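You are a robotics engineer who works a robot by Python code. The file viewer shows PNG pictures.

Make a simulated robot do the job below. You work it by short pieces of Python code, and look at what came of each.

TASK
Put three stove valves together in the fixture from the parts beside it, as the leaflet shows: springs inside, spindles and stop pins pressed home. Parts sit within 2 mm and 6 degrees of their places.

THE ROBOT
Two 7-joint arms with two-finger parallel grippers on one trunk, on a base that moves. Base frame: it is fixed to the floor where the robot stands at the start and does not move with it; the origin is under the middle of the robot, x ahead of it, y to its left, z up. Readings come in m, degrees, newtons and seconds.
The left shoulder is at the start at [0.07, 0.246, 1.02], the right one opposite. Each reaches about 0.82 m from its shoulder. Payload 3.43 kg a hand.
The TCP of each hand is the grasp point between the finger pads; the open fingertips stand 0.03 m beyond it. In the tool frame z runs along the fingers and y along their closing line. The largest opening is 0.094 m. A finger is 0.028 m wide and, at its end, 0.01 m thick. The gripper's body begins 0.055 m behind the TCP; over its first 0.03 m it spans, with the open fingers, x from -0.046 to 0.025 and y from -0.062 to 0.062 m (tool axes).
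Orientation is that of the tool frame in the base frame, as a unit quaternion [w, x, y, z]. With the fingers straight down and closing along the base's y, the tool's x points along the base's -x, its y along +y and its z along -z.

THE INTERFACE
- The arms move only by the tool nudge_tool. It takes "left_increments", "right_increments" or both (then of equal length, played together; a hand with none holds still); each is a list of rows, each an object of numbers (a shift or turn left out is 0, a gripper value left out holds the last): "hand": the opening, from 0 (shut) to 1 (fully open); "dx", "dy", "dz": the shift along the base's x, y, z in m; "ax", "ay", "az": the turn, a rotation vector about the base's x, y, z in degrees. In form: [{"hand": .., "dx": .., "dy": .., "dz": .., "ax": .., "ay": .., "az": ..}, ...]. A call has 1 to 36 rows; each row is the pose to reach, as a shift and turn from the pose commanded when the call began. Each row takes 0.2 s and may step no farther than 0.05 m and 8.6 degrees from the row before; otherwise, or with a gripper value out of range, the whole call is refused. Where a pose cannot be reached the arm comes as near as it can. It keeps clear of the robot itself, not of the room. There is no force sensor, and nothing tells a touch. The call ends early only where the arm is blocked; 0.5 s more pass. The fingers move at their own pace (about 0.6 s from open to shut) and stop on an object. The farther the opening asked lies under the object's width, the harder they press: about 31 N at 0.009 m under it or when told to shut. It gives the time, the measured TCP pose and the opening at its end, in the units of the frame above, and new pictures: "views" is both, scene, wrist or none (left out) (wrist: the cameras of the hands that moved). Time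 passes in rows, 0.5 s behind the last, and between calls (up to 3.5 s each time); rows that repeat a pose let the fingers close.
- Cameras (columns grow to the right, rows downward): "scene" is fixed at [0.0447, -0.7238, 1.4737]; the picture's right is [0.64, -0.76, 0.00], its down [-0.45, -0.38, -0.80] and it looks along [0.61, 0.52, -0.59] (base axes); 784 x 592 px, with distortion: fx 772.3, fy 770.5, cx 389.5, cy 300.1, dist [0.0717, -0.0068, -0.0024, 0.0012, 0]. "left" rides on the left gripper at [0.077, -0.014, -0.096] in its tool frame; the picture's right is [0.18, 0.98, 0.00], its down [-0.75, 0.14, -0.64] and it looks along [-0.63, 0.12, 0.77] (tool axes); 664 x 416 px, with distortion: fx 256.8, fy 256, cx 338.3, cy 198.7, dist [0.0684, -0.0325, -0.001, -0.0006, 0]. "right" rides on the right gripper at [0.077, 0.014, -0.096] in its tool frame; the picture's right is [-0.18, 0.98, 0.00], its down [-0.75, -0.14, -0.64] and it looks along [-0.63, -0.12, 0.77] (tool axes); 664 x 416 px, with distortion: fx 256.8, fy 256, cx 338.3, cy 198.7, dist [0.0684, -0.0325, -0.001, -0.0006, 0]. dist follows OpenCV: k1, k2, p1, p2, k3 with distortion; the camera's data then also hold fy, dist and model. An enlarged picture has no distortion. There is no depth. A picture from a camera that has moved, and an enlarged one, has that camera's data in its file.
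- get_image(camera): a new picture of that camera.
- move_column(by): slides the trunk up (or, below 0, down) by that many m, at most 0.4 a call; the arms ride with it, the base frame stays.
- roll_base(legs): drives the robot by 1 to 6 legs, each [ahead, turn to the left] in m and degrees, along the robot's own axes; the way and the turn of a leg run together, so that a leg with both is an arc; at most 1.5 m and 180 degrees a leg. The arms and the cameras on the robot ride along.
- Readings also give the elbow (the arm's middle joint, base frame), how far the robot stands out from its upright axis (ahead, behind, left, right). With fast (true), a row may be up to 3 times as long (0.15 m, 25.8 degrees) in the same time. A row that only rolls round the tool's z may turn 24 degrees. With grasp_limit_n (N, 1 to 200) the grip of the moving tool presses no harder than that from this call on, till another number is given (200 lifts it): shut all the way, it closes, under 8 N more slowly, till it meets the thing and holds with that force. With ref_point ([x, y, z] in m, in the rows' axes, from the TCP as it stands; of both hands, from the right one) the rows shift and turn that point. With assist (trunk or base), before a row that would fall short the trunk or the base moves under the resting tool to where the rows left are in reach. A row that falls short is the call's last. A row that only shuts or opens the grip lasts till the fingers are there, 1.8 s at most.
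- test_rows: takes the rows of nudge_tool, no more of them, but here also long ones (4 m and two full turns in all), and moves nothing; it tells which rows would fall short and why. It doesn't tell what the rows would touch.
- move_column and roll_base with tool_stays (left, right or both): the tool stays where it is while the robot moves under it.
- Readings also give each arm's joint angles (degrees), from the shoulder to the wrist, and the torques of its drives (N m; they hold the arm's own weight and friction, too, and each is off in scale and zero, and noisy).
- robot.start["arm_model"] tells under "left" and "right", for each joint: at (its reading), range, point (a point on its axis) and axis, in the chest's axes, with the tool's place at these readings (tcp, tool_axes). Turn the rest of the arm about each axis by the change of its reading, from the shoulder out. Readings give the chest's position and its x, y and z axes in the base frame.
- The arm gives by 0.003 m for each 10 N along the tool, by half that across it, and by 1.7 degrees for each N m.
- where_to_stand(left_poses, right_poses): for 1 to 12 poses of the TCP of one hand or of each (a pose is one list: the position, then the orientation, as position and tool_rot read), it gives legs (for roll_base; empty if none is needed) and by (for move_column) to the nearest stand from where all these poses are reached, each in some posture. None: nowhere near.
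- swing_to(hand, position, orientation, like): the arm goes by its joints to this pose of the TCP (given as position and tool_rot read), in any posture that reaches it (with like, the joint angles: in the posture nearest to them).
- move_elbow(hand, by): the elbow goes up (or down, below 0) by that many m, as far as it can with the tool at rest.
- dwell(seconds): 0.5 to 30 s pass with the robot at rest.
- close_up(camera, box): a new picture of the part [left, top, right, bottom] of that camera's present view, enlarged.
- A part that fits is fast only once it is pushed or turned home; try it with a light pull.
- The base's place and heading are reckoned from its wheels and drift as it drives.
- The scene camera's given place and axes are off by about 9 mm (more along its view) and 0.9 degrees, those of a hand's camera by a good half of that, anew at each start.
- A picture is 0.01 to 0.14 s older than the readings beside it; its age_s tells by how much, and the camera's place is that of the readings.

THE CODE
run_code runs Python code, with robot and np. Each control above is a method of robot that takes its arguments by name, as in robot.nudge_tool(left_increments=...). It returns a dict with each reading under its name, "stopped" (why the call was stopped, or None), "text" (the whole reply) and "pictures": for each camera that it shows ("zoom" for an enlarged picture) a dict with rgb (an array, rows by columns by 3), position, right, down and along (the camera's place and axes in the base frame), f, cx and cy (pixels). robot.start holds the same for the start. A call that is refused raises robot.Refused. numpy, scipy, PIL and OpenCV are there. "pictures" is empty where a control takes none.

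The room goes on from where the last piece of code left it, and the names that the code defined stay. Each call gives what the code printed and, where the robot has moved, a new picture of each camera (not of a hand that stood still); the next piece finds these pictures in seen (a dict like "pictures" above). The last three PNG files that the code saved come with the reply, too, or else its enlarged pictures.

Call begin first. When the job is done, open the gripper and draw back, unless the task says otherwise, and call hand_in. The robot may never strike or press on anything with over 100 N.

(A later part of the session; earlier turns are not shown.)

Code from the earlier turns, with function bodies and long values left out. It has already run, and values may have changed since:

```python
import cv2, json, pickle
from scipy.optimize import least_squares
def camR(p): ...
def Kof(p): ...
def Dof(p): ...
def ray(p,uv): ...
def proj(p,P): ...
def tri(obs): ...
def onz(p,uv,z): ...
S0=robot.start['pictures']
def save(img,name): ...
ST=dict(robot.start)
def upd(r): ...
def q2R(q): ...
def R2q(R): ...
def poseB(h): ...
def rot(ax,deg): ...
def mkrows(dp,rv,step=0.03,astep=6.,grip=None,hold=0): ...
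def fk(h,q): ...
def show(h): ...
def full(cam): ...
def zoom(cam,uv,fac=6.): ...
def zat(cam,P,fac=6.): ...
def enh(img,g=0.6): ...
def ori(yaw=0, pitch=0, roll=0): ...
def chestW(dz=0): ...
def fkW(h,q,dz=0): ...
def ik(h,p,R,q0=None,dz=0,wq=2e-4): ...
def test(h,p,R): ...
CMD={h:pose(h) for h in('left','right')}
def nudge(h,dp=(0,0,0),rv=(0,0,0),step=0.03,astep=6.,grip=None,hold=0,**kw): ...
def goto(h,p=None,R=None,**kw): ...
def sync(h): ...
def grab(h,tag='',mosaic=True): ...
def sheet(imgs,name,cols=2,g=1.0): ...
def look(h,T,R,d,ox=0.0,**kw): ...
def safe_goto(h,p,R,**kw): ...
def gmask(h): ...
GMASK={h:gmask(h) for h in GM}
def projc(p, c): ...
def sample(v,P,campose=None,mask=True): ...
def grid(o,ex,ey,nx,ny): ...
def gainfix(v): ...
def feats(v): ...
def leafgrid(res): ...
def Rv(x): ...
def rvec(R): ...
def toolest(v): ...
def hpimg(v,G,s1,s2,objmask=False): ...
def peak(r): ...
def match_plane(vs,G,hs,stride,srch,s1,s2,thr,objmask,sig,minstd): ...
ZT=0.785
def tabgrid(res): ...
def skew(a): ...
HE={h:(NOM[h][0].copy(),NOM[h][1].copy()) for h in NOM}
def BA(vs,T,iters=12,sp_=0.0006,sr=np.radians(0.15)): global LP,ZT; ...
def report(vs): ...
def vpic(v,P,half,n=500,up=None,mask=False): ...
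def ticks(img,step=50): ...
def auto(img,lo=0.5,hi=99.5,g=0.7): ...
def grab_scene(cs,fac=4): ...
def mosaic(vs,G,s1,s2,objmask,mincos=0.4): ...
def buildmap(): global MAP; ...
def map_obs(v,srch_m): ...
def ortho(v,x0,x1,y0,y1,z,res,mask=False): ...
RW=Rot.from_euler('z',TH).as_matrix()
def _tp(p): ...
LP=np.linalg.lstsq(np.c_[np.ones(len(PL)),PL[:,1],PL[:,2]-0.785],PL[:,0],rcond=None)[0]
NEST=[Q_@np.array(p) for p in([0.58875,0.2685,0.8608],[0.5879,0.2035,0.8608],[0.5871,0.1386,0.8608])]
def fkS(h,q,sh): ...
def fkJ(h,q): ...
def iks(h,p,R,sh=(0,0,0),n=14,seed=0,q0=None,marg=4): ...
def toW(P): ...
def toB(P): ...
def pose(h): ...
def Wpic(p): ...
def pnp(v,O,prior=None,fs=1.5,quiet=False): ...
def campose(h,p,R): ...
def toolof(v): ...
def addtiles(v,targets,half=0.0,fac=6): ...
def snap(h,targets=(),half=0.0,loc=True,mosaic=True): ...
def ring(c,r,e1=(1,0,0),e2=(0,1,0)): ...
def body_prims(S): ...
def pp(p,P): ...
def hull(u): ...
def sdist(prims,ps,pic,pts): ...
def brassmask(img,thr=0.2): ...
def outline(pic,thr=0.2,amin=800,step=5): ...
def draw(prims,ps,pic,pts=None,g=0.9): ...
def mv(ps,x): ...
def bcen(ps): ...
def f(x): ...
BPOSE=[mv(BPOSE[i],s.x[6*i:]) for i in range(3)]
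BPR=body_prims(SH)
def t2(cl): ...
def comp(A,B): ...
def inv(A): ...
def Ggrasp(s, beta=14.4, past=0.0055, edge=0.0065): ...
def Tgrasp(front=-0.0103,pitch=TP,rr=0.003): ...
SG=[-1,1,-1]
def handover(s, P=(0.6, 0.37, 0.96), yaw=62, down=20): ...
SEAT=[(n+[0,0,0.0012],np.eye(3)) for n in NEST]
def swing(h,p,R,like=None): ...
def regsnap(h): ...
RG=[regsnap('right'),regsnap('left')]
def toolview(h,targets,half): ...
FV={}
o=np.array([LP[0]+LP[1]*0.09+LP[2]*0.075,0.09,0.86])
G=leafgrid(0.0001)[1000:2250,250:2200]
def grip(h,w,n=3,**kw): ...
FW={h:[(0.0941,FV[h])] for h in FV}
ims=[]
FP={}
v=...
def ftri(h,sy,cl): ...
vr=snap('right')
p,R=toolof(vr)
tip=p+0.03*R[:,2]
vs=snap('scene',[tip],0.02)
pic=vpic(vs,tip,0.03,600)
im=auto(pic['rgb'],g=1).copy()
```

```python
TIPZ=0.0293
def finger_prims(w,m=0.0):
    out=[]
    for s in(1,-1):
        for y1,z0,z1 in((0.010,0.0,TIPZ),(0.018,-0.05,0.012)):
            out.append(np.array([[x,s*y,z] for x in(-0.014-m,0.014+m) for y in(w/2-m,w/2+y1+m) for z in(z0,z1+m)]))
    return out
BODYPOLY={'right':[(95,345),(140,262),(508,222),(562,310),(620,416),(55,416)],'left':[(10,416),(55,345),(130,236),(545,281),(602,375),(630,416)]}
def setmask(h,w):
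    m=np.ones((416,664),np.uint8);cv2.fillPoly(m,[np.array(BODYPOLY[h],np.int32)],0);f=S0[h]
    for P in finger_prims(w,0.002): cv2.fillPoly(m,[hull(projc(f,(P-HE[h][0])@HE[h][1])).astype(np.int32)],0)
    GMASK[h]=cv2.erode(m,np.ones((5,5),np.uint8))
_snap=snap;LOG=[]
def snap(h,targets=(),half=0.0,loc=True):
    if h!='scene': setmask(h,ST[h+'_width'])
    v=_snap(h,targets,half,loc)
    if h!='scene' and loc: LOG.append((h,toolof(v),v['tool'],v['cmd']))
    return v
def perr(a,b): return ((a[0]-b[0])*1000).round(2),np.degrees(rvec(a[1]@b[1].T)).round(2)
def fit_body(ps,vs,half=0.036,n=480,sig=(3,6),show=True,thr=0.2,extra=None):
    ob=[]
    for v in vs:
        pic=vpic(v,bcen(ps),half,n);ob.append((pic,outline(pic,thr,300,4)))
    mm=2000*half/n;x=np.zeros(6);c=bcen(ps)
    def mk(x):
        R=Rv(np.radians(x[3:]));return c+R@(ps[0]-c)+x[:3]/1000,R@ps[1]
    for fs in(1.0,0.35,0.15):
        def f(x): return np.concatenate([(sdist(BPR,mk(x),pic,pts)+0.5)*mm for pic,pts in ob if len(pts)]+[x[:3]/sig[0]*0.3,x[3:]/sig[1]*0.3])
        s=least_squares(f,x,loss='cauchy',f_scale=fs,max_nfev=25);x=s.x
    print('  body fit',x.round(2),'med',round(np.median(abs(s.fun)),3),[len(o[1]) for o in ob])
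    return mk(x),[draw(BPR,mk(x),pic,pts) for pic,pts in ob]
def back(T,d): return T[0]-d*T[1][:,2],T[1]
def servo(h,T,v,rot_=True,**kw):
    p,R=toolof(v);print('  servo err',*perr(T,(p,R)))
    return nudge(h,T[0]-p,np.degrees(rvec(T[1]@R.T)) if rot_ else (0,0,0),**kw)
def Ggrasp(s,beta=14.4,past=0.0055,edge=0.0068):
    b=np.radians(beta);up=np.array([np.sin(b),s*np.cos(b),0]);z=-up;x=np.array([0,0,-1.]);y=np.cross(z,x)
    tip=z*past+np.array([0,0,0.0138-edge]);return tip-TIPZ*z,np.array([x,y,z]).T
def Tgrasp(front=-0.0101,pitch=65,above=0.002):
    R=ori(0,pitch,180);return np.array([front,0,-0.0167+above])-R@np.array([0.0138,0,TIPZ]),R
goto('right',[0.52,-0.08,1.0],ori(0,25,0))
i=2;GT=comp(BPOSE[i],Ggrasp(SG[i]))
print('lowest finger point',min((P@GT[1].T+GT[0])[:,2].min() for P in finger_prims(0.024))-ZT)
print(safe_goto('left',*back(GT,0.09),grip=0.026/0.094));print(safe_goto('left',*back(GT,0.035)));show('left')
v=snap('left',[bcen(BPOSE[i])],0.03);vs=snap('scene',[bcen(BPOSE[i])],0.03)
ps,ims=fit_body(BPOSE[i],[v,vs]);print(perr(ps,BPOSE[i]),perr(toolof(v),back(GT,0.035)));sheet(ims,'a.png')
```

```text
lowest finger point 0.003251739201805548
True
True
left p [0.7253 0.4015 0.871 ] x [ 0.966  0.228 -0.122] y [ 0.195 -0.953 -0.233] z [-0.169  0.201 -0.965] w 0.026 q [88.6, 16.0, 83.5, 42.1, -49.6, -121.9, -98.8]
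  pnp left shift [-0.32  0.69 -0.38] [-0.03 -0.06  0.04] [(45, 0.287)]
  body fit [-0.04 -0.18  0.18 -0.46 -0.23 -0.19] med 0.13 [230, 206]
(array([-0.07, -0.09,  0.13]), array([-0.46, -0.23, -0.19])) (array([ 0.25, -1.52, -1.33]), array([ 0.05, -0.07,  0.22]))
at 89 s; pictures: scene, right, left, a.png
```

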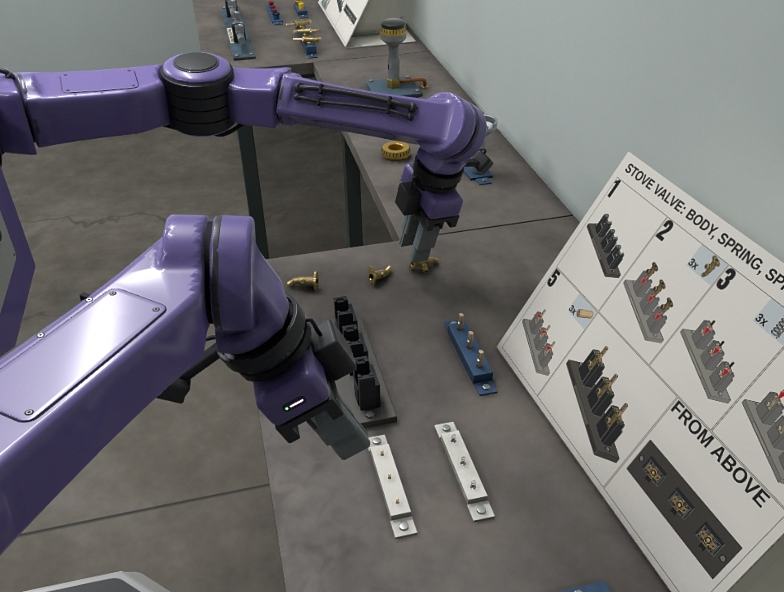

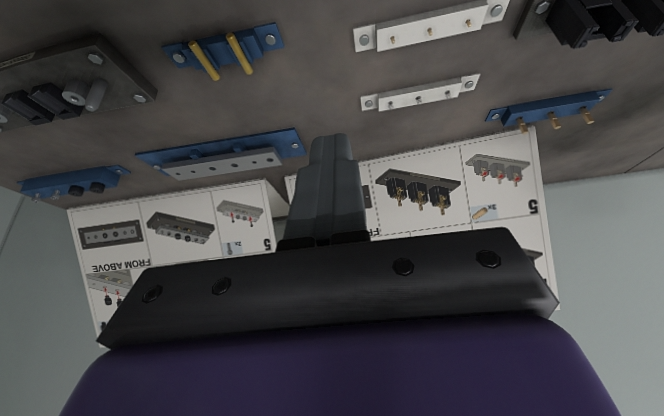

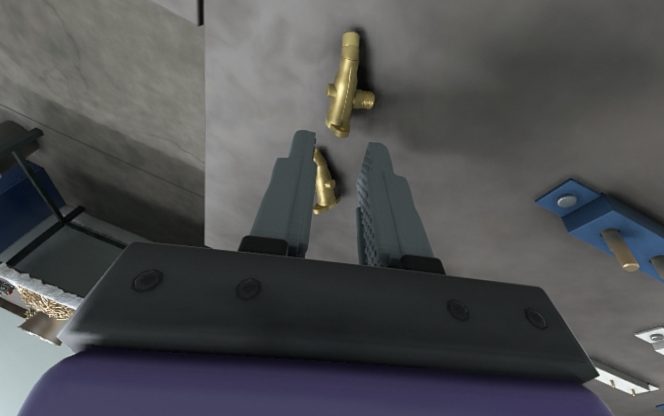

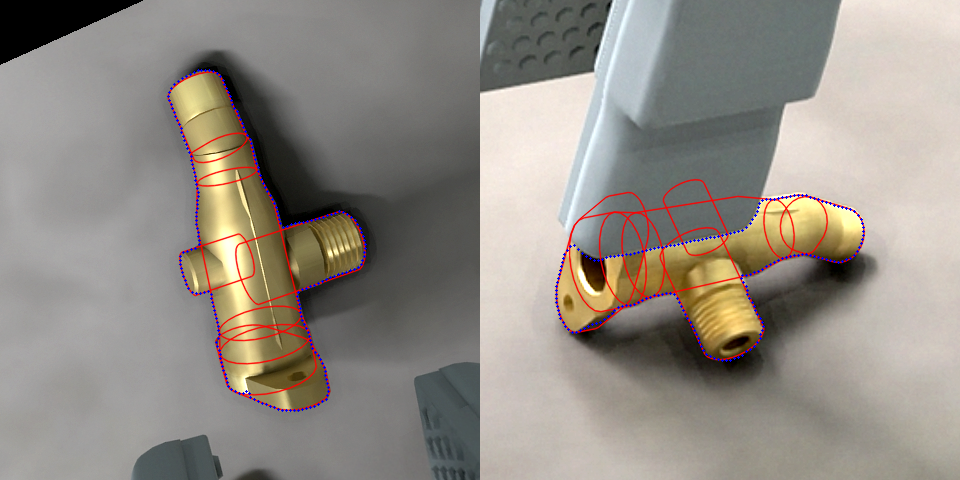

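```python
servo('left',back(GT,0.003),v,step=0.01)
v=snap('left',[bcen(BPOSE[i])],0.03)
servo('left',GT,v,step=0.01)
v=snap('left',[bcen(BPOSE[i])],0.03);vs=snap('scene',[bcen(BPOSE[i])],0.03)
ps,ims=fit_body(BPOSE[i],[v,vs]);print(perr(ps,BPOSE[i]),perr(toolof(v),GT));sheet(ims,'a.png')
```

```text
servo err [ -5.66   7.88 -29.55] [-0.05  0.07 -0.22]
  pnp left shift [-0.39  0.28 -0.32] [-0.04  0.01  0.09] [(34, 0.333)]
  servo err [-1.    0.16 -2.98] [ 0.03 -0.09  0.27]
  pnp left shift [-1.2  -0.11 -0.34] [-0.06 -0.   -0.04] [(29, 0.322)]
  body fit [ 0.13  0.24 -0.05 -0.89 -0.21  0.01] med 0.141 [231, 134]
(array([ 0.12,  0.28, -0.05]), array([-0.89, -0.21,  0.01])) (array([0.27, 0.3 , 0.88]), array([-0.06,  0.12,  0.07]))
at 91 s; pictures: scene, left, a.png
```

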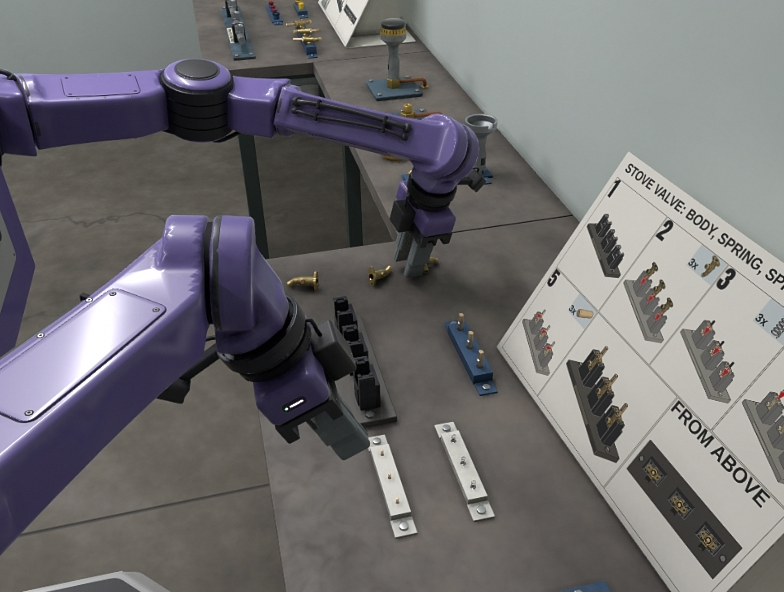

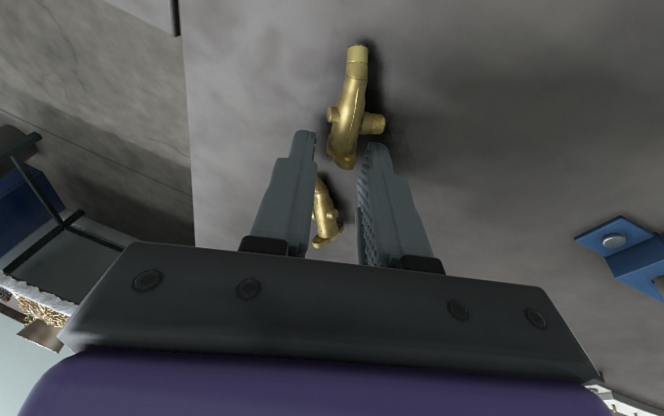

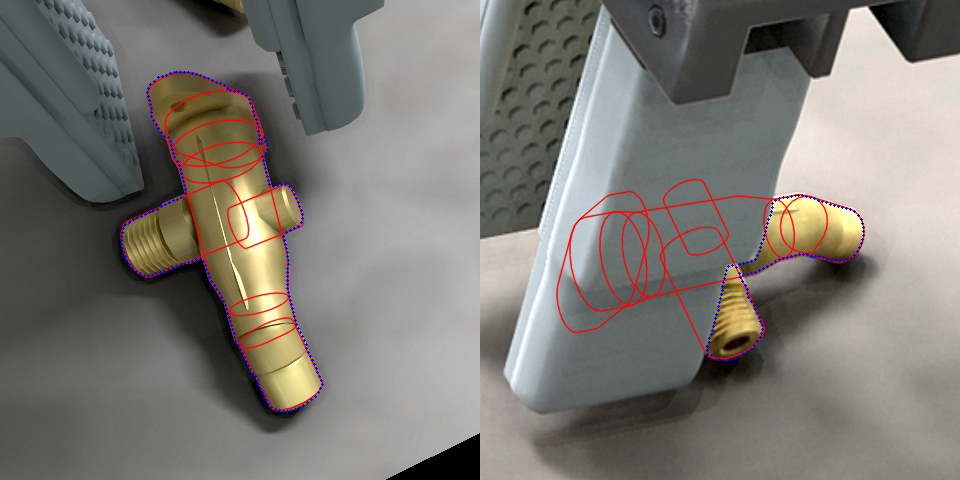

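```python
print(grip('left',0,n=7,grasp_limit_n=25))
nudge('left',(0,0,0.02),step=0.005)
def inhand(h,rel,others=(),sig=(1.5,5),loc=True):
    v=snap(h,loc=loc);T=toolof(v);ps=comp(T,rel);addtiles(v,[bcen(ps)],0.03)
    vs=[v]+[snap(o,[bcen(ps)],0.03) for o in others]
    ps,ims=fit_body(ps,vs,sig=sig);return comp(inv(T),ps),ims,vs
GREL=inv(Ggrasp(SG[i]));rel,ims,vs=inhand('left',GREL,['scene']);print(perr(rel,GREL),ST['left_width']);sheet(ims,'a.png')
```

```text
0.0132
  pnp left shift [-0.45  0.37 -0.16] [-0.04 -0.03  0.16] [(56, 0.298)]
  body fit [ 0.41 -0.26 -0.05 -2.75 -1.12  0.02] med 0.131 [264, 138]
(array([0.34, 0.25, 0.13]), array([-2.92,  0.52,  0.23])) 0.0131
at 94 s; pictures: scene, left, a.png
```

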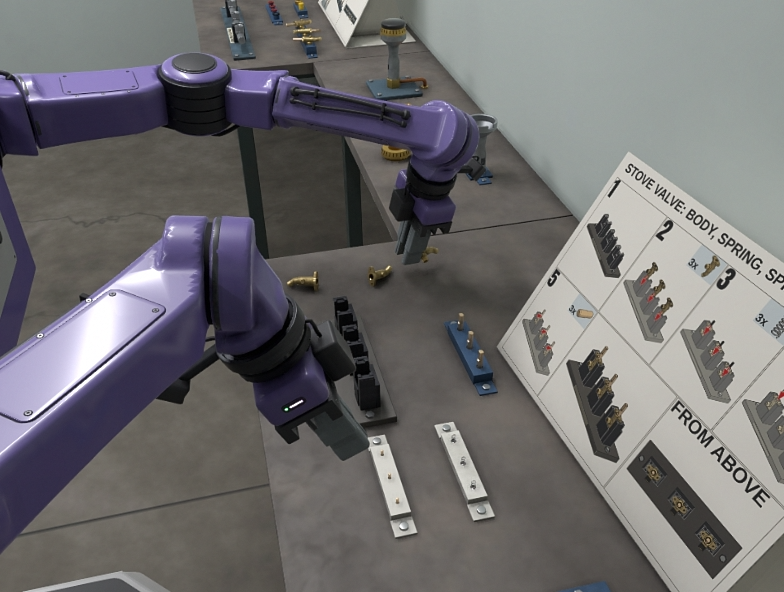

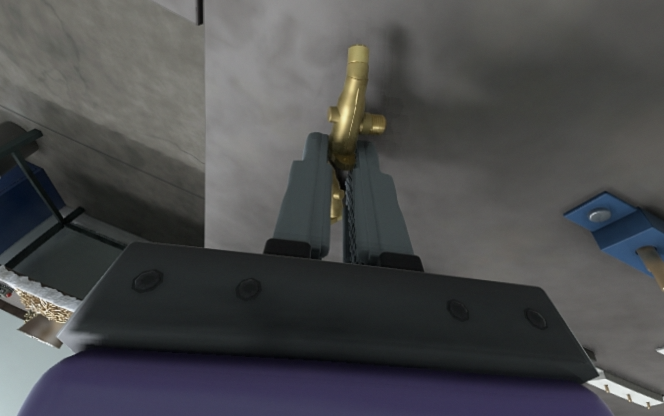

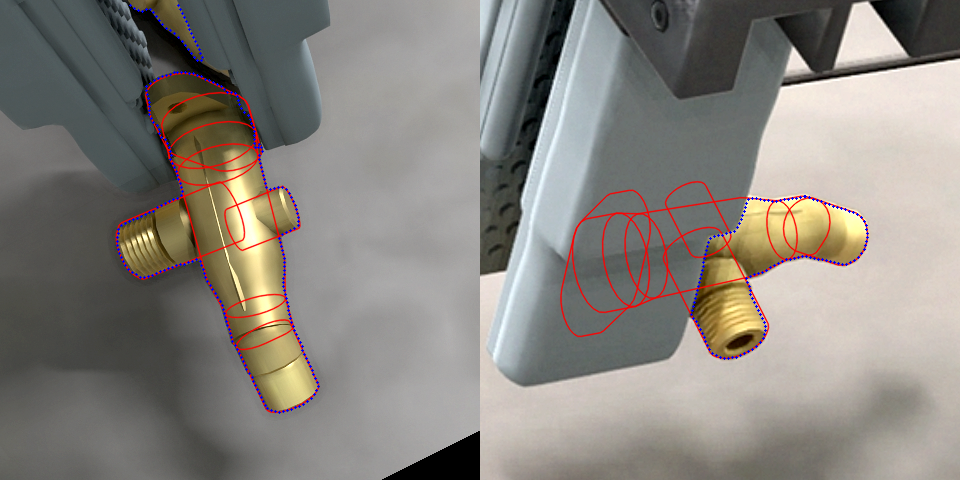

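```python
GREL=rel
HB=handover(SG[i]);GH=comp(HB,inv(GREL));TH_=comp(HB,Tgrasp())
nudge('left',(0,0,0.09),step=0.02)
print(safe_goto('left',*GH,step=0.02));show('left')
pre=back(TH_,0.12)
s=iks('right',*pre,n=20,q0=[75,25,100,110,-120,-45,115]);print([(round(x[0]),x[1].round(0).tolist(),x[2].round(2).tolist()) for x in s[:8]])
print(test('right',*pre)['text'])
```

```text
True
left p [0.5977 0.3817 0.9805] x [ 0.985 -0.077 -0.154] y [ 0.008 -0.873  0.487] z [-0.172 -0.481 -0.86 ] w 0.0131 q [85.0, 54.5, 104.1, 92.9, -28.8, -108.3, -106.4]
[(20, [69.0, 45.0, 107.0, 124.0, -114.0, -38.0, 123.0], [0.36, -0.24, 1.02]), (20, [140.0, 23.0, 36.0, 124.0, -58.0, 26.0, 78.0], [0.34, -0.15, 1.29]), (20, [120.0, 40.0, 56.0, 124.0, -4.0, 13.0, 14.0], [0.36, -0.22, 1.2]), (20, [131.0, 32.0, 45.0, 124.0, -39.0, 17.0, 56.0], [0.36, -0.19, 1.25]), (20, [121.0, 39.0, 56.0, 124.0, -6.0, 14.0, 17.0], [0.36, -0.22, 1.21]), (20, [112.0, 43.0, 65.0, 124.0, 21.0, 15.0, -17.0], [0.37, -0.23, 1.17]), (20, [82.0, 47.0, 95.0, 124.0, -118.0, -30.0, 131.0], [0.37, -0.25, 1.07]), (20, [72.0, 46.0, 104.0, 124.0, -115.0, -36.0, 125.0], [0.36, -0.24, 1.03])]
every row is in reach
at 98 s; pictures: scene, left
```

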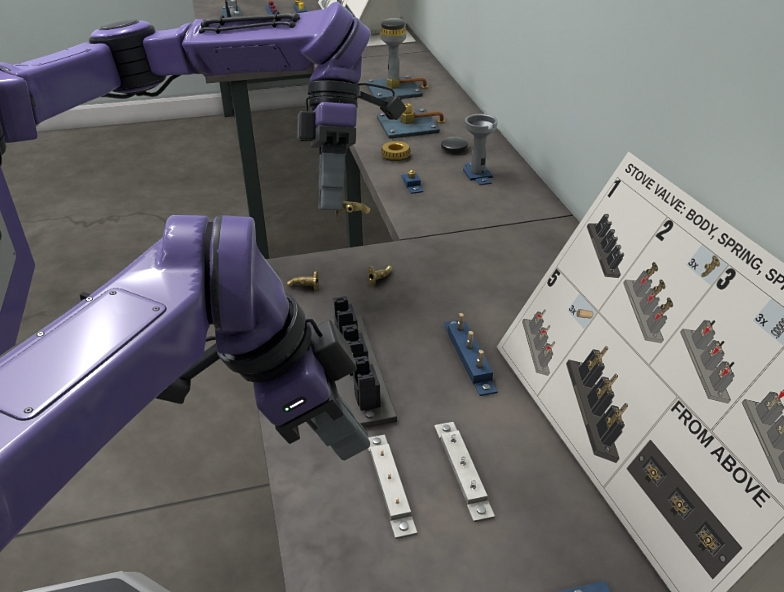

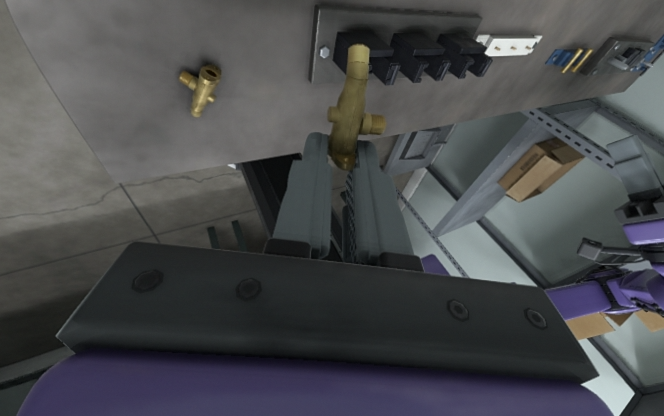

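```python
grip('right',0.022)
swing('right',*pre,like=[70,45,105,124,-114,-38,123]);show('right')
safe_goto('right',*back(TH_,0.03),step=0.02);show('right');print(toW(ST['right_elbow']))
rel,ims,vs=inhand('left',GREL,['right','scene']);print(perr(rel,GREL));sheet(ims,'a.png',3)
```

```text
right p [0.5603 0.2292 1.0118] x [-0.885  0.466 -0.003] y [0.159 0.308 0.938] z [ 0.438  0.829 -0.346] w 0.0222 q [73.4, 46.0, 103.5, 123.9, -114.0, -35.3, 124.7]
right p [0.6006 0.3031 0.9797] x [-0.887  0.463 -0.002] y [0.157 0.307 0.939] z [ 0.435  0.832 -0.345] w 0.0222 q [71.6, 29.0, 101.0, 107.7, -121.4, -34.3, 125.7]
[ 0.4047 -0.1711  1.0145]
  pnp left shift [-0.32 -0.47  0.52] [-0.04 -0.03 -0.05] [(62, 0.251)]
  pnp right shift [-1.37 -0.78  0.17] [0.03 0.09 0.01] [(81, 0.332)]
  body fit [-0.29 -0.11 -0.34  1.01  0.19 -0.73] med 0.186 [204, 182, 97]
(array([-0.22, -0.21,  0.19]), array([ 1.1 , -0.52,  0.36]))
at 103 s; pictures: scene, right, a.png
```

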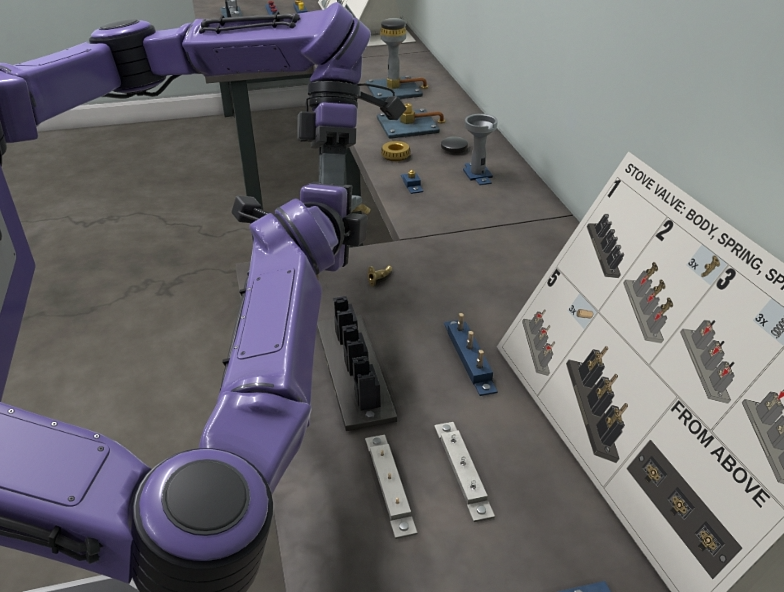

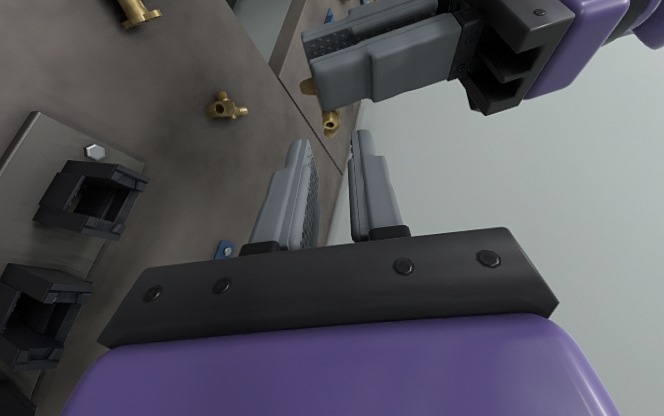

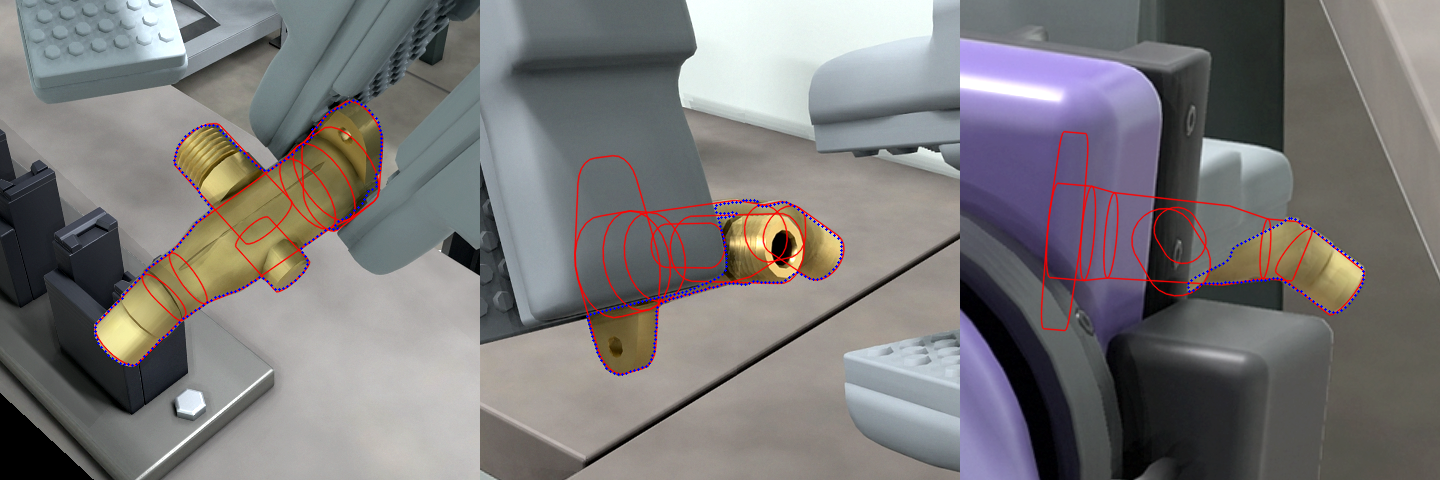

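```python
def boxpts(P,n=12):
    lo,hi=P.min(0),P.max(0);g=np.stack(np.meshgrid(*[np.linspace(lo[k],hi[k],n*(3 if k==2 else 1)) for k in range(3)]),-1).reshape(-1,3);return g
def fdist(TA,wa,TB,wb):
    d=9;X=comp(inv(TB),TA)
    for A in finger_prims(wa):
        g=boxpts(A)@X[1].T+X[0]
        for B in finger_prims(wb): d=min(d,np.linalg.norm(np.maximum(0,np.maximum(B.min(0)-g,g-B.max(0))),axis=1).min())
    return d*1000
GREL=rel;Bw=comp(toolof(vs[0]),rel);TT_=comp(Bw,Tgrasp())
print('clear',fdist(TT_,0.022,toolof(vs[0]),0.0131),fdist(TT_,0.009,toolof(vs[0]),0.018))
servo('right',back(TT_,0.005),vs[1],step=0.01)
rel,ims,vs=inhand('left',GREL,['right']);Bw=comp(toolof(vs[0]),rel);TT_=comp(Bw,Tgrasp())
servo('right',TT_,vs[1],step=0.005)
rel,ims2,vs=inhand('left',GREL,['right']);Bw=comp(toolof(vs[0]),rel);TT_=comp(Bw,Tgrasp())
X=comp(inv(Bw),toolof(vs[1]));print('T in body frame err',perr(X,Tgrasp()))
sheet(ims+ims2,'a.png',4)
```

```text
clear 1.9805986833128344 2.0994043711189545
  servo err [ 10.67  21.7  -10.57] [ 1.33  0.08 -1.29]
  pnp left shift [-0.34 -0.42  0.53] [-0.06 -0.    0.02] [(59, 0.244)]
  pnp right shift [-1.17 -1.37  0.77] [0.03 0.01 0.11] [(81, 0.411)]
  body fit [-0.12 -0.14 -0.21  0.17  0.89 -0.69] med 0.199 [207, 154]
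  servo err [ 2.49  3.77 -2.02] [-0.13  1.   -0.43]
  pnp left shift [-0.28 -0.16  0.44] [-0.08 -0.03 -0.02] [(64, 0.245)]
  pnp right shift [-0.66 -0.61 -0.62] [0.07 0.04 0.15] [(71, 0.405)]
  body fit [-0.03  0.02  0.03 -0.14  0.6  -0.31] med 0.172 [206, 141]
T in body frame err (array([ 0.22, -0.78, -0.57]), array([ 0.66,  0.22, -0.19]))
at 105 s; pictures: scene, right, a.png
```

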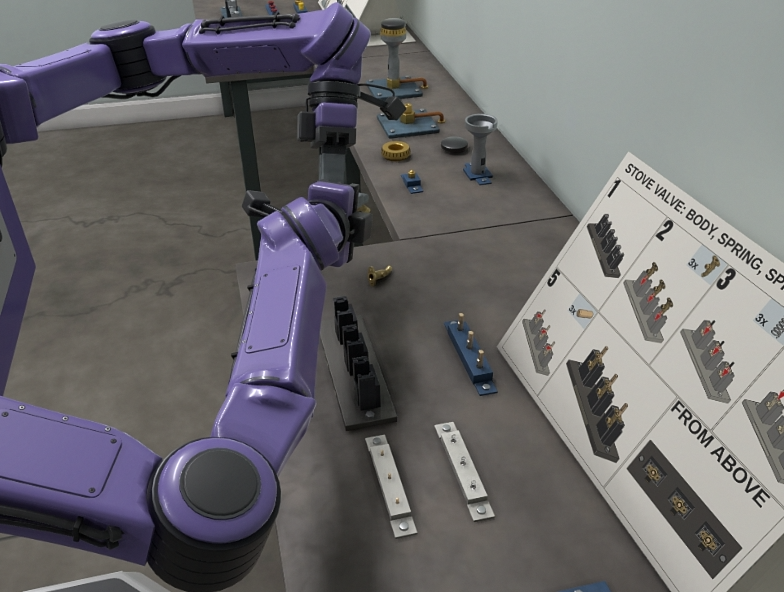

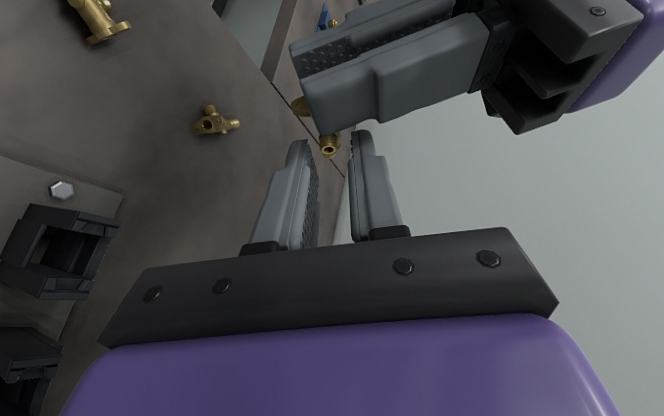

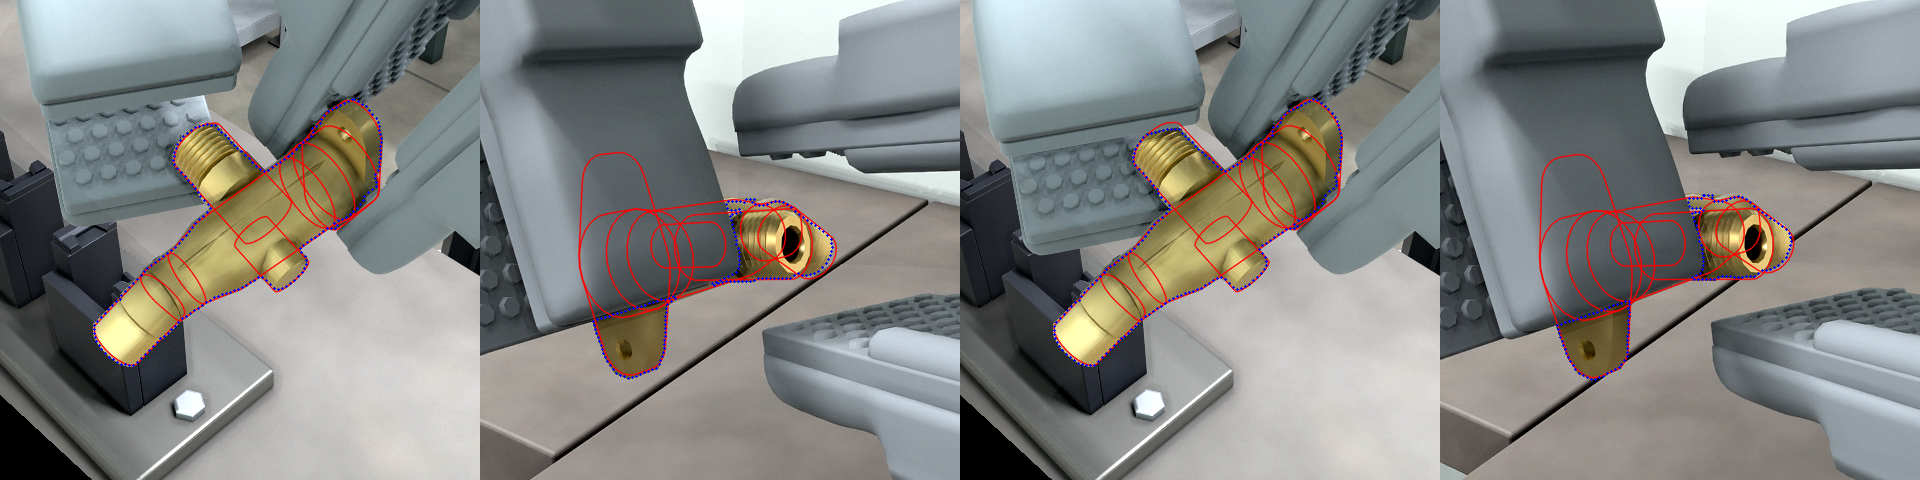

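```python
nudge('right',Bw[1]@np.array([0,0.0004,0.0005]))
print(grip('right',0,n=7,grasp_limit_n=200))
rel,ims,vs=inhand('left',GREL,['right']);Bw=comp(toolof(vs[0]),rel);print(perr(rel,GREL))
TREL=comp(inv(toolof(vs[1])),Bw)
if 0.006<ST['right_width']<0.0105:
    print(grip('left',0.019,n=3))
    nudge('left',Bw[1][:,2]*0.012,step=0.004)
    nudge('left',Bw[1][:,2]*0.004-CMD['left'][1][:,2]*0.035,step=0.012)
    rel,ims2,vs=inhand('right',TREL,['left']);print(perr(rel,TREL),'vs plan',perr(inv(rel),Tgrasp()))
    sheet(ims+ims2,'a.png',4)
```

```text
0.0083
  pnp left shift [-0.32 -0.14  0.55] [-0.04 -0.03 -0.01] [(98, 0.265)]
  pnp right shift [-0.64 -0.19 -1.04] [ 0.06 -0.01  0.06] [(92, 0.425)]
  body fit [-0.01  0.2   0.32 -0.63 -0.53  0.54] med 0.191 [200, 129]
(array([-0.07,  0.02, -0.09]), array([-0.67,  0.72, -0.1 ]))
0.019
  pnp right shift [-0.64 -0.22 -0.95] [ 0.05 -0.02  0.09] [(92, 0.39)]
  pnp left shift [-0.65 -1.11 -0.43] [-0.07  0.07 -0.01] [(73, 0.27)]
  body fit [ 0.1   0.1  -0.31  0.09  0.06 -0.16] med 0.137 [199, 181]
(array([-0.02, -0.2 ,  0.27]), array([-0.05, -0.11,  0.14])) vs plan (array([-0.32,  0.53,  0.64]), array([ 1.86,  0.51, -0.62]))
at 110 s; pictures: scene, right, left, a.png
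```

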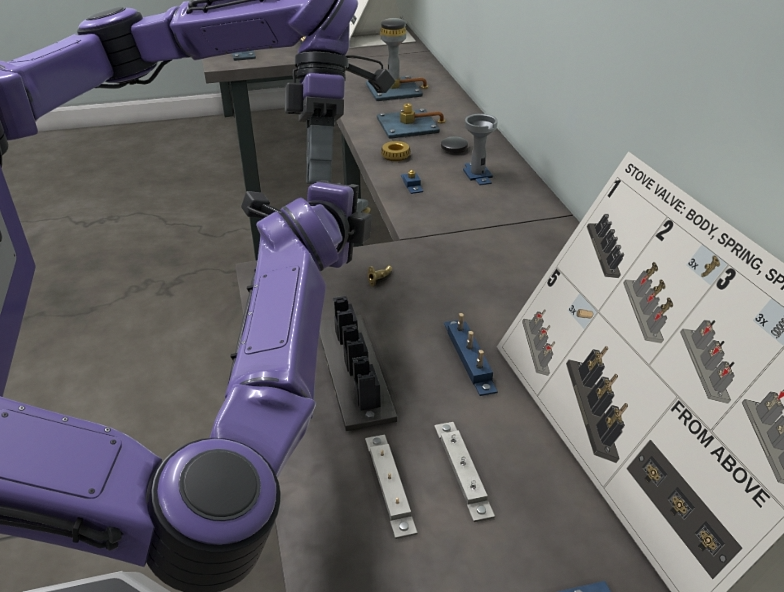

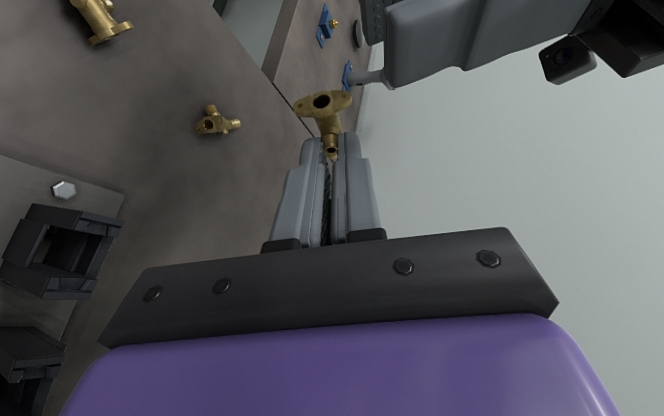

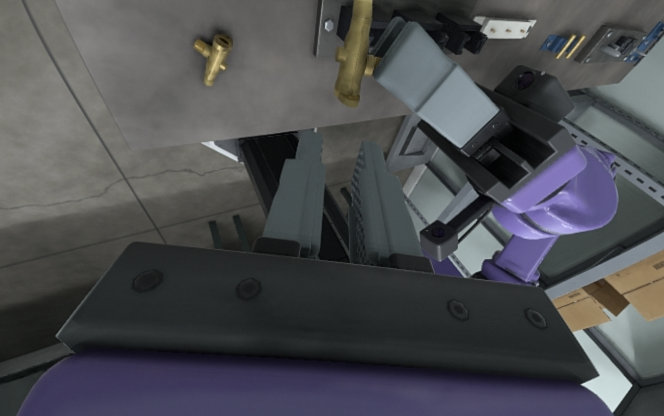

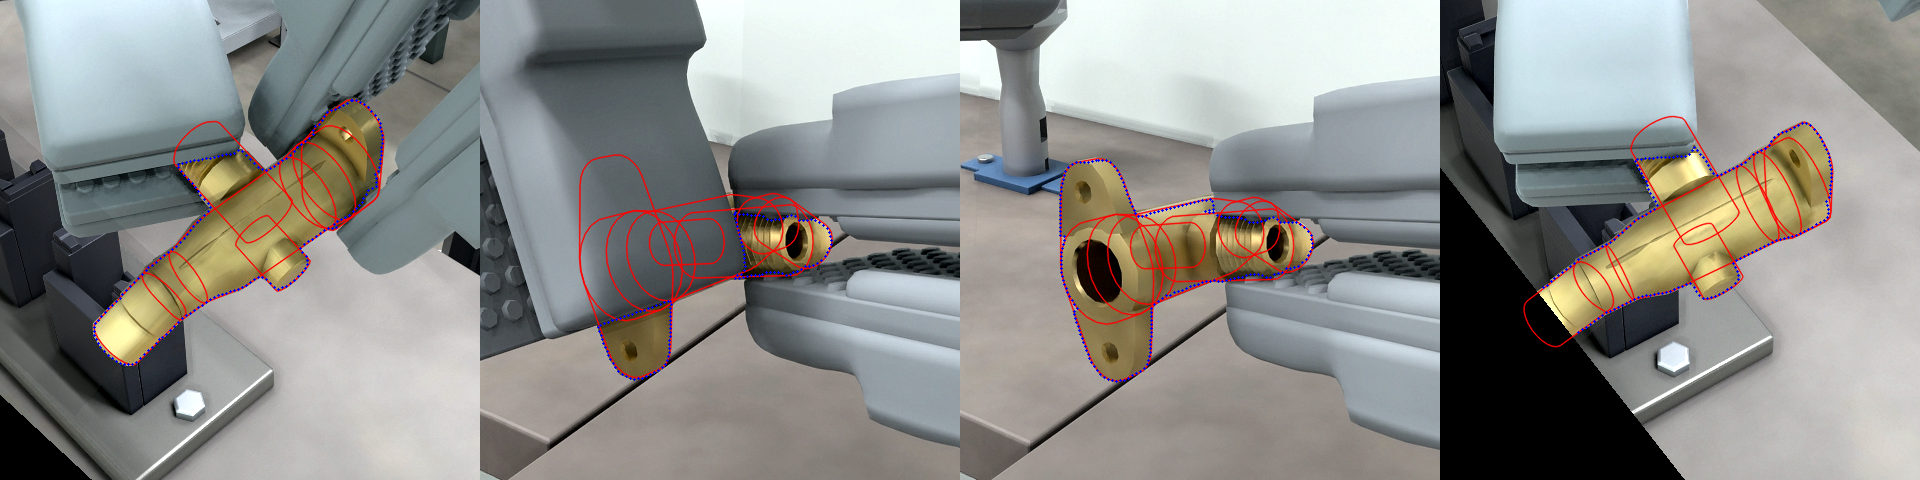

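```python
TREL=rel
nudge('left',(0,0.08,0.04),grip=1.0)
def above(T,h): return T[0]+[0,0,h],T[1]
j=0;TS=comp(above(SEAT[j],0.06),inv(TREL))
mid=(np.array([0.545,0.27,0.96]),TS[1])
print(safe_goto('right',*mid,step=0.02,astep=5));show('right')
print(safe_goto('right',*TS,step=0.02));show('right');print(toW(ST['right_elbow']))
print(safe_goto('left',[0.585,0.44,0.92],ori(-90,72,180)));show('left');print(toW(ST['left_elbow']))
def nestwire(n):
    L=[]
    for s in(1,-1):
        L.append([(-9,s*11,-25),(-9,s*11,0),(-9,s*20,0),(9,s*20,0),(9,s*11,0),(9,s*11,-14.8)]);L.append([(-9,s*20,0),(-9,s*20,-48)])
    L.append([(9.6,20,-14.8),(15.6,20,-14.8),(15.6,-20,-14.8),(9.6,-20,-14.8)])
    return [n+np.array(l)/1000 for l in L]
def wire(im,pic,L,col=(0,255,0)):
    for l in L: cv2.polylines(im,[(pp(pic,l)*16).astype(np.int32)],False,col,1,cv2.LINE_AA,4)
    return im
def nestview(vs,j,ps=None,half=0.03,n=480,dz=0):
    out=[]
    for v in vs:
        P=NEST[j]+[0,0,dz];addtiles(v,[P],half*0.8);pic=vpic(v,P,half,n)
        im=draw(BPR,ps,pic,g=0.7) if ps is not None else auto(pic['rgb']).copy();out.append(wire(im,pic,nestwire(NEST[j])))
    return out
rel,ims,vs=inhand('right',TREL,['left','scene']);print(perr(rel,TREL));Bw=comp(toolof(vs[0]),rel);print('body vs aim',perr(Bw,above(SEAT[j],0.06)))
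sheet(ims+nestview(vs,j),'a.png',3)
```

```text
skip [0.545 0.27  0.96 ] right hand would fall short: row 3, 4, 5, 6, 7 (row 3: the arm would meet the robot's body; short by 0.008 m and 12.0 degrees; another posture of the arm reaches the last pose; with assist the robot looks for a place from which the rows are in reach)
False
right p [0.6127 0.3278 0.9682] x [-0.868  0.496  0.027] y [0.189 0.279 0.941] z [ 0.459  0.822 -0.336] w 0.0083 q [68.1, 22.9, 103.0, 102.1, -126.0, -35.5, 128.3]
skip [0.5425 0.2765 0.9078] right hand would fall short: row 3, 4, 5, 6, 7 (row 3: the arm would meet the robot's body; short by 0.01 m and 13.0 degrees; another posture of the arm reaches the last pose; with assist the robot looks for a place from which the rows are in reach)
False
right p [0.6127 0.3278 0.9682] x [-0.868  0.496  0.027] y [0.189 0.279 0.941] z [ 0.459  0.822 -0.336] w 0.0083 q [68.1, 22.9, 103.0, 102.1, -126.0, -35.5, 128.3]
[ 0.4124 -0.1421  0.996 ]
skip [0.585, 0.44, 0.92] left hand would fall short: row 4, 5, 6 (row 4: joint 3, 7 at its end (1 is at the shoulder); short by 0.018 m and 13.0 degrees; another posture of the arm reaches the last pose; with assist the robot looks for a place from which the rows are in reach)
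False
left p [0.5898 0.481  1.0519] x [ 0.985 -0.077 -0.153] y [ 0.008 -0.872  0.489] z [-0.171 -0.483 -0.859] w 0.0941 q [96.7, 62.8, 100.7, 86.8, -11.8, -126.5, -104.1]
[0.3219 0.6828 1.1175]
  pnp right shift [-0.82  0.01 -0.98] [ 0.   -0.04  0.11] [(93, 0.427)]
  pnp left shift [-0.16 -0.33  0.11] [-0.01  0.09  0.02] [(37, 0.3)]
  body fit [ 0.01 -0.1   0.13 -0.52  0.24 -0.18] med 0.251 [196, 187, 44]
(array([-0.02,  0.19, -0.06]), array([ 0.57, -0.2 ,  0.01]))
body vs aim (array([14.34, 94.09, 36.05]), array([-76.85, -50.66,  83.24]))
at 112 s; pictures: scene, left, a.png
```

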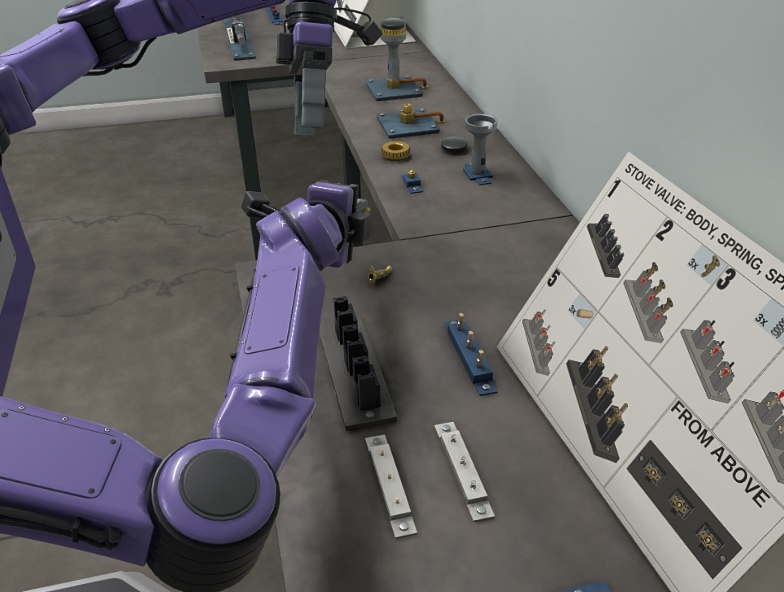

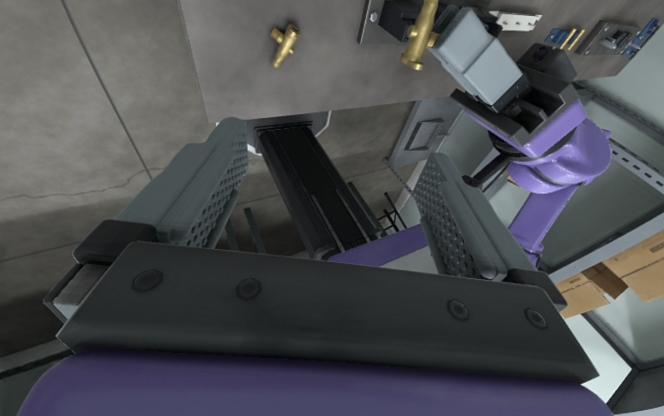

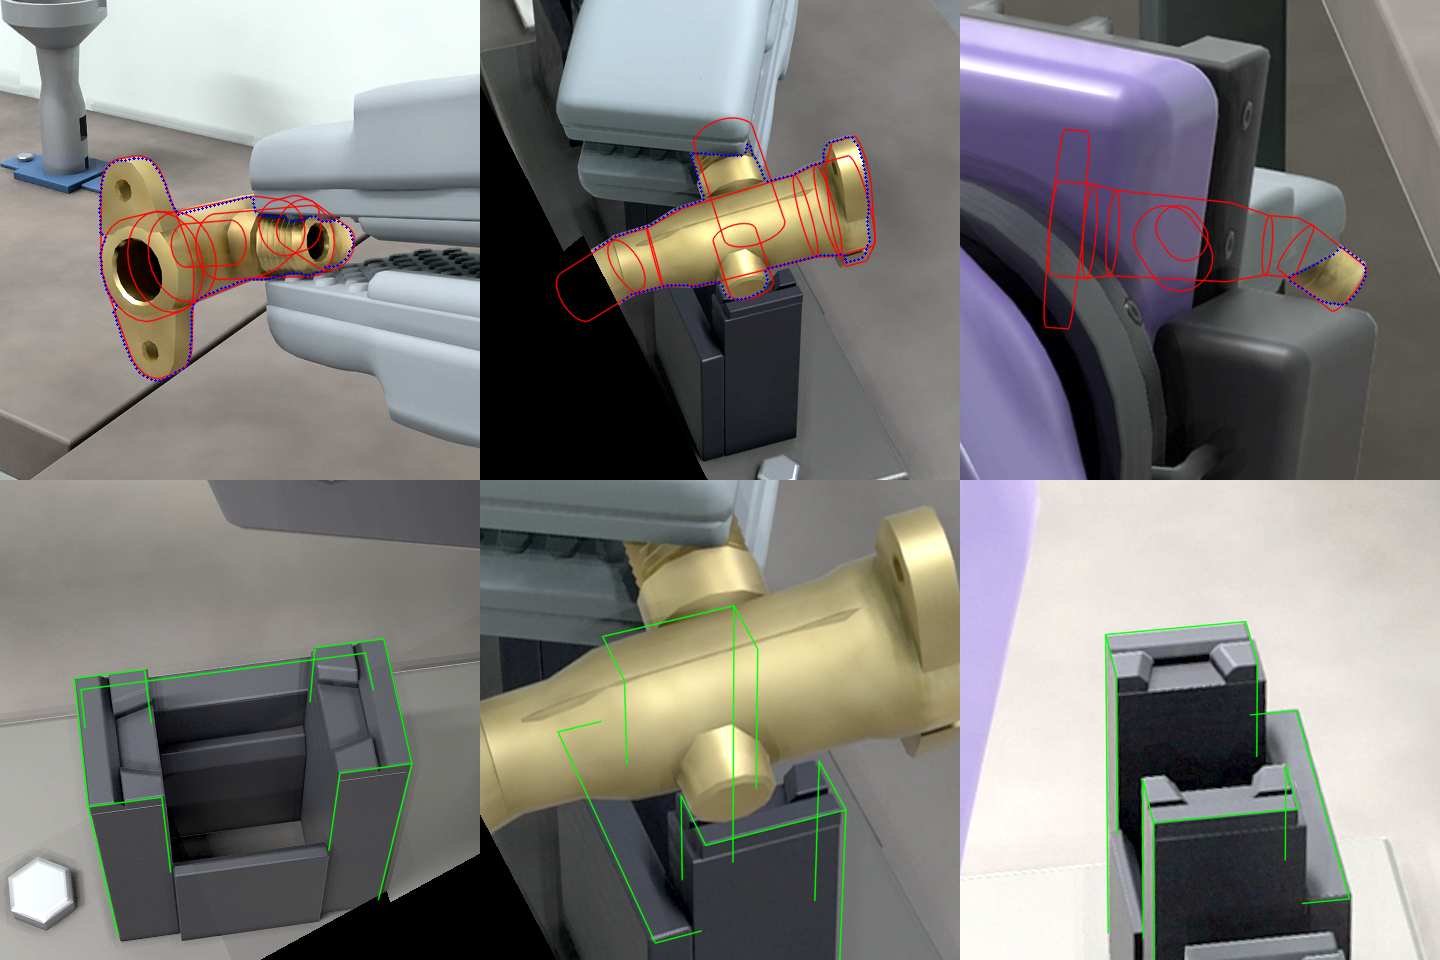

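```python
def testpath(h,W_,step=0.06,astep=14):
    p0,Rc=CMD[h];rows=[];pa,Ra=p0,Rc
    for p,R in W_:
        p=np.array(p,float);rv=rvec(R@Ra.T);n=int(max(1,np.ceil(np.linalg.norm(p-pa)/step),np.ceil(np.degrees(np.linalg.norm(rv))/astep)))
        for k in range(1,n+1):
            dp=RW@(pa+(p-pa)*k/n-p0);r=RW@np.degrees(rvec(Rv(rv*k/n)@Ra@Rc.T))
            rows.append(dict(zip(('dx','dy','dz','ax','ay','az'),map(float,np.r_[dp,r]))))
        pa,Ra=p,R
    return robot.test_rows(**{h+'_increments':rows})['text'],len(rows)
def path(h,W_,**kw):
    t,n=testpath(h,W_)
    if 'every row is in reach' not in t: print('skip',n,t);return False
    for p,R in W_:
        if goto(h,p,R,**kw)['stopped']: return False
    return True
print(testpath('right',[([0.58,0.28,0.98],ori(62,70,180)),([0.545,0.27,0.96],TS[1]),TS]))
print(testpath('right',[([0.58,0.28,0.98],ori(62,70,180)),([0.56,0.27,0.96],ori(30,65,180))]))
print(testpath('right',[([0.58,0.28,0.98],ori(62,70,180))]))
for x in iks('right',*TS,n=24): print(round(x[0]),x[1].round(0),x[2].round(2))
for x in iks('left',[0.585,0.44,0.92],ori(-90,72,180),n=12): print('L',round(x[0]),x[1].round(0),x[2].round(2))
```

```text
('right hand would fall short: row 7, 8, 9, 10, 11, 12, 13 (row 7: joint 3, 7 at its end (1 is at the shoulder); short by 0.009 m and 12.0 degrees; another posture of the arm reaches the last pose; with assist the robot looks for a place from which the rows are in reach)', 13)
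('right hand would fall short: row 7, 8, 9, 10 (row 7: joint 3, 7 at its end (1 is at the shoulder); short by 0.009 m and 12.0 degrees; another posture of the arm reaches the last pose; with assist the robot looks for a place from which the rows are in reach)', 10)
('right hand would fall short: row 7 (row 7: joint 3, 7 at its end (1 is at the shoulder); short by 0.009 m and 12.0 degrees; another posture of the arm reaches the last pose; with assist the robot looks for a place from which the rows are in reach)', 7)
28 [  77.    5.   82.  110. -123. -128.  -31.] [ 0.44 -0.05  1.02]
28 [ 50.   5.  99. 110. -59. 128.  34.] [ 0.38 -0.05  0.91]
28 [ 78.   5.  81. 110. -33. 128.  58.] [ 0.44 -0.05  1.03]
27 [ 83.   4.  77. 110. -27. 126.  64.] [ 0.44 -0.05  1.05]
26 [  87.    3.   75.  110. -116. -124.  -25.] [ 0.44 -0.04  1.07]
25 [  90.    2.   73.  110. -114. -122.  -23.] [ 0.44 -0.04  1.08]
25 [  90.    2.   73.  110. -114. -122.  -23.] [ 0.44 -0.04  1.09]
20 [ 24.  -3. 115. 110. -73. 112.  21.] [ 0.28 -0.01  0.84]
17 [ 108.   -6.   62.  110. -106. -109.  -16.] [ 0.43 -0.    1.17]
14 [114.  -9.  59. 110.  12. 103. 102.] [0.42 0.01 1.2 ]
13 [ 116.  -10.   58.  110. -103. -101.  -13.] [0.41 0.02 1.2 ]
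13 [ 116.  -10.   58.  110. -103. -101.  -13.] [0.41 0.02 1.2 ]
11 [ 119.  -12.   57.  110. -102.  -99.  -13.] [0.41 0.03 1.21]
6 [ 126.  -17.   54.  110. -100.  -91.  -11.] [0.38 0.05 1.24]
5 [127. -18.  53. 110.  28.  90. 116.] [0.38 0.05 1.24]
4 [   8.  -12.  123.  110.  160.  -97. -105.] [0.21 0.03 0.82]
4 [   8.  -12.  123.  110.  160.  -97. -105.] [0.21 0.03 0.82]
4 [ -2. -19. 127. 110. -82.  86.  14.] [0.17 0.06 0.83]
4 [   8.  -12.  123.  110.  160.  -97. -105.] [0.21 0.03 0.82]
4 [   8.  -12.  123.  110.  160.  -97. -105.] [0.21 0.03 0.82]
4 [   8.  -12.  123.  110.  160.  -97. -105.] [0.21 0.03 0.82]
4 [129. -19.  53. 110. -99. -87. -10.] [0.37 0.06 1.25]
L 51 [107.  70.  51.  93.  17. -76.  93.] [0.29 0.7  1.11]
L 51 [103.  71.  56.  93.  15. -76.  95.] [0.28 0.7  1.1 ]
L 51 [ 86.  73.  77.  93.   7. -77. 101.] [0.28 0.71 1.08]
L 50 [120.  64.  32.  93.  28. -76.  85.] [0.3  0.69 1.14]
L 39 [131.  47.   8.  93.  54. -82.  71.] [0.34 0.65 1.2 ]
L 32 [  57.   73.  111.   93.  132.   80. -116.] [0.27 0.71 1.04]
L 30 [  61.   73.  106.   93.  134.   80. -117.] [0.27 0.71 1.05]
L 4 [ 126.   10.  -22.   93. -148.  117.  168.] [0.41 0.5  1.24]
at 112 s; pictures: scene
```

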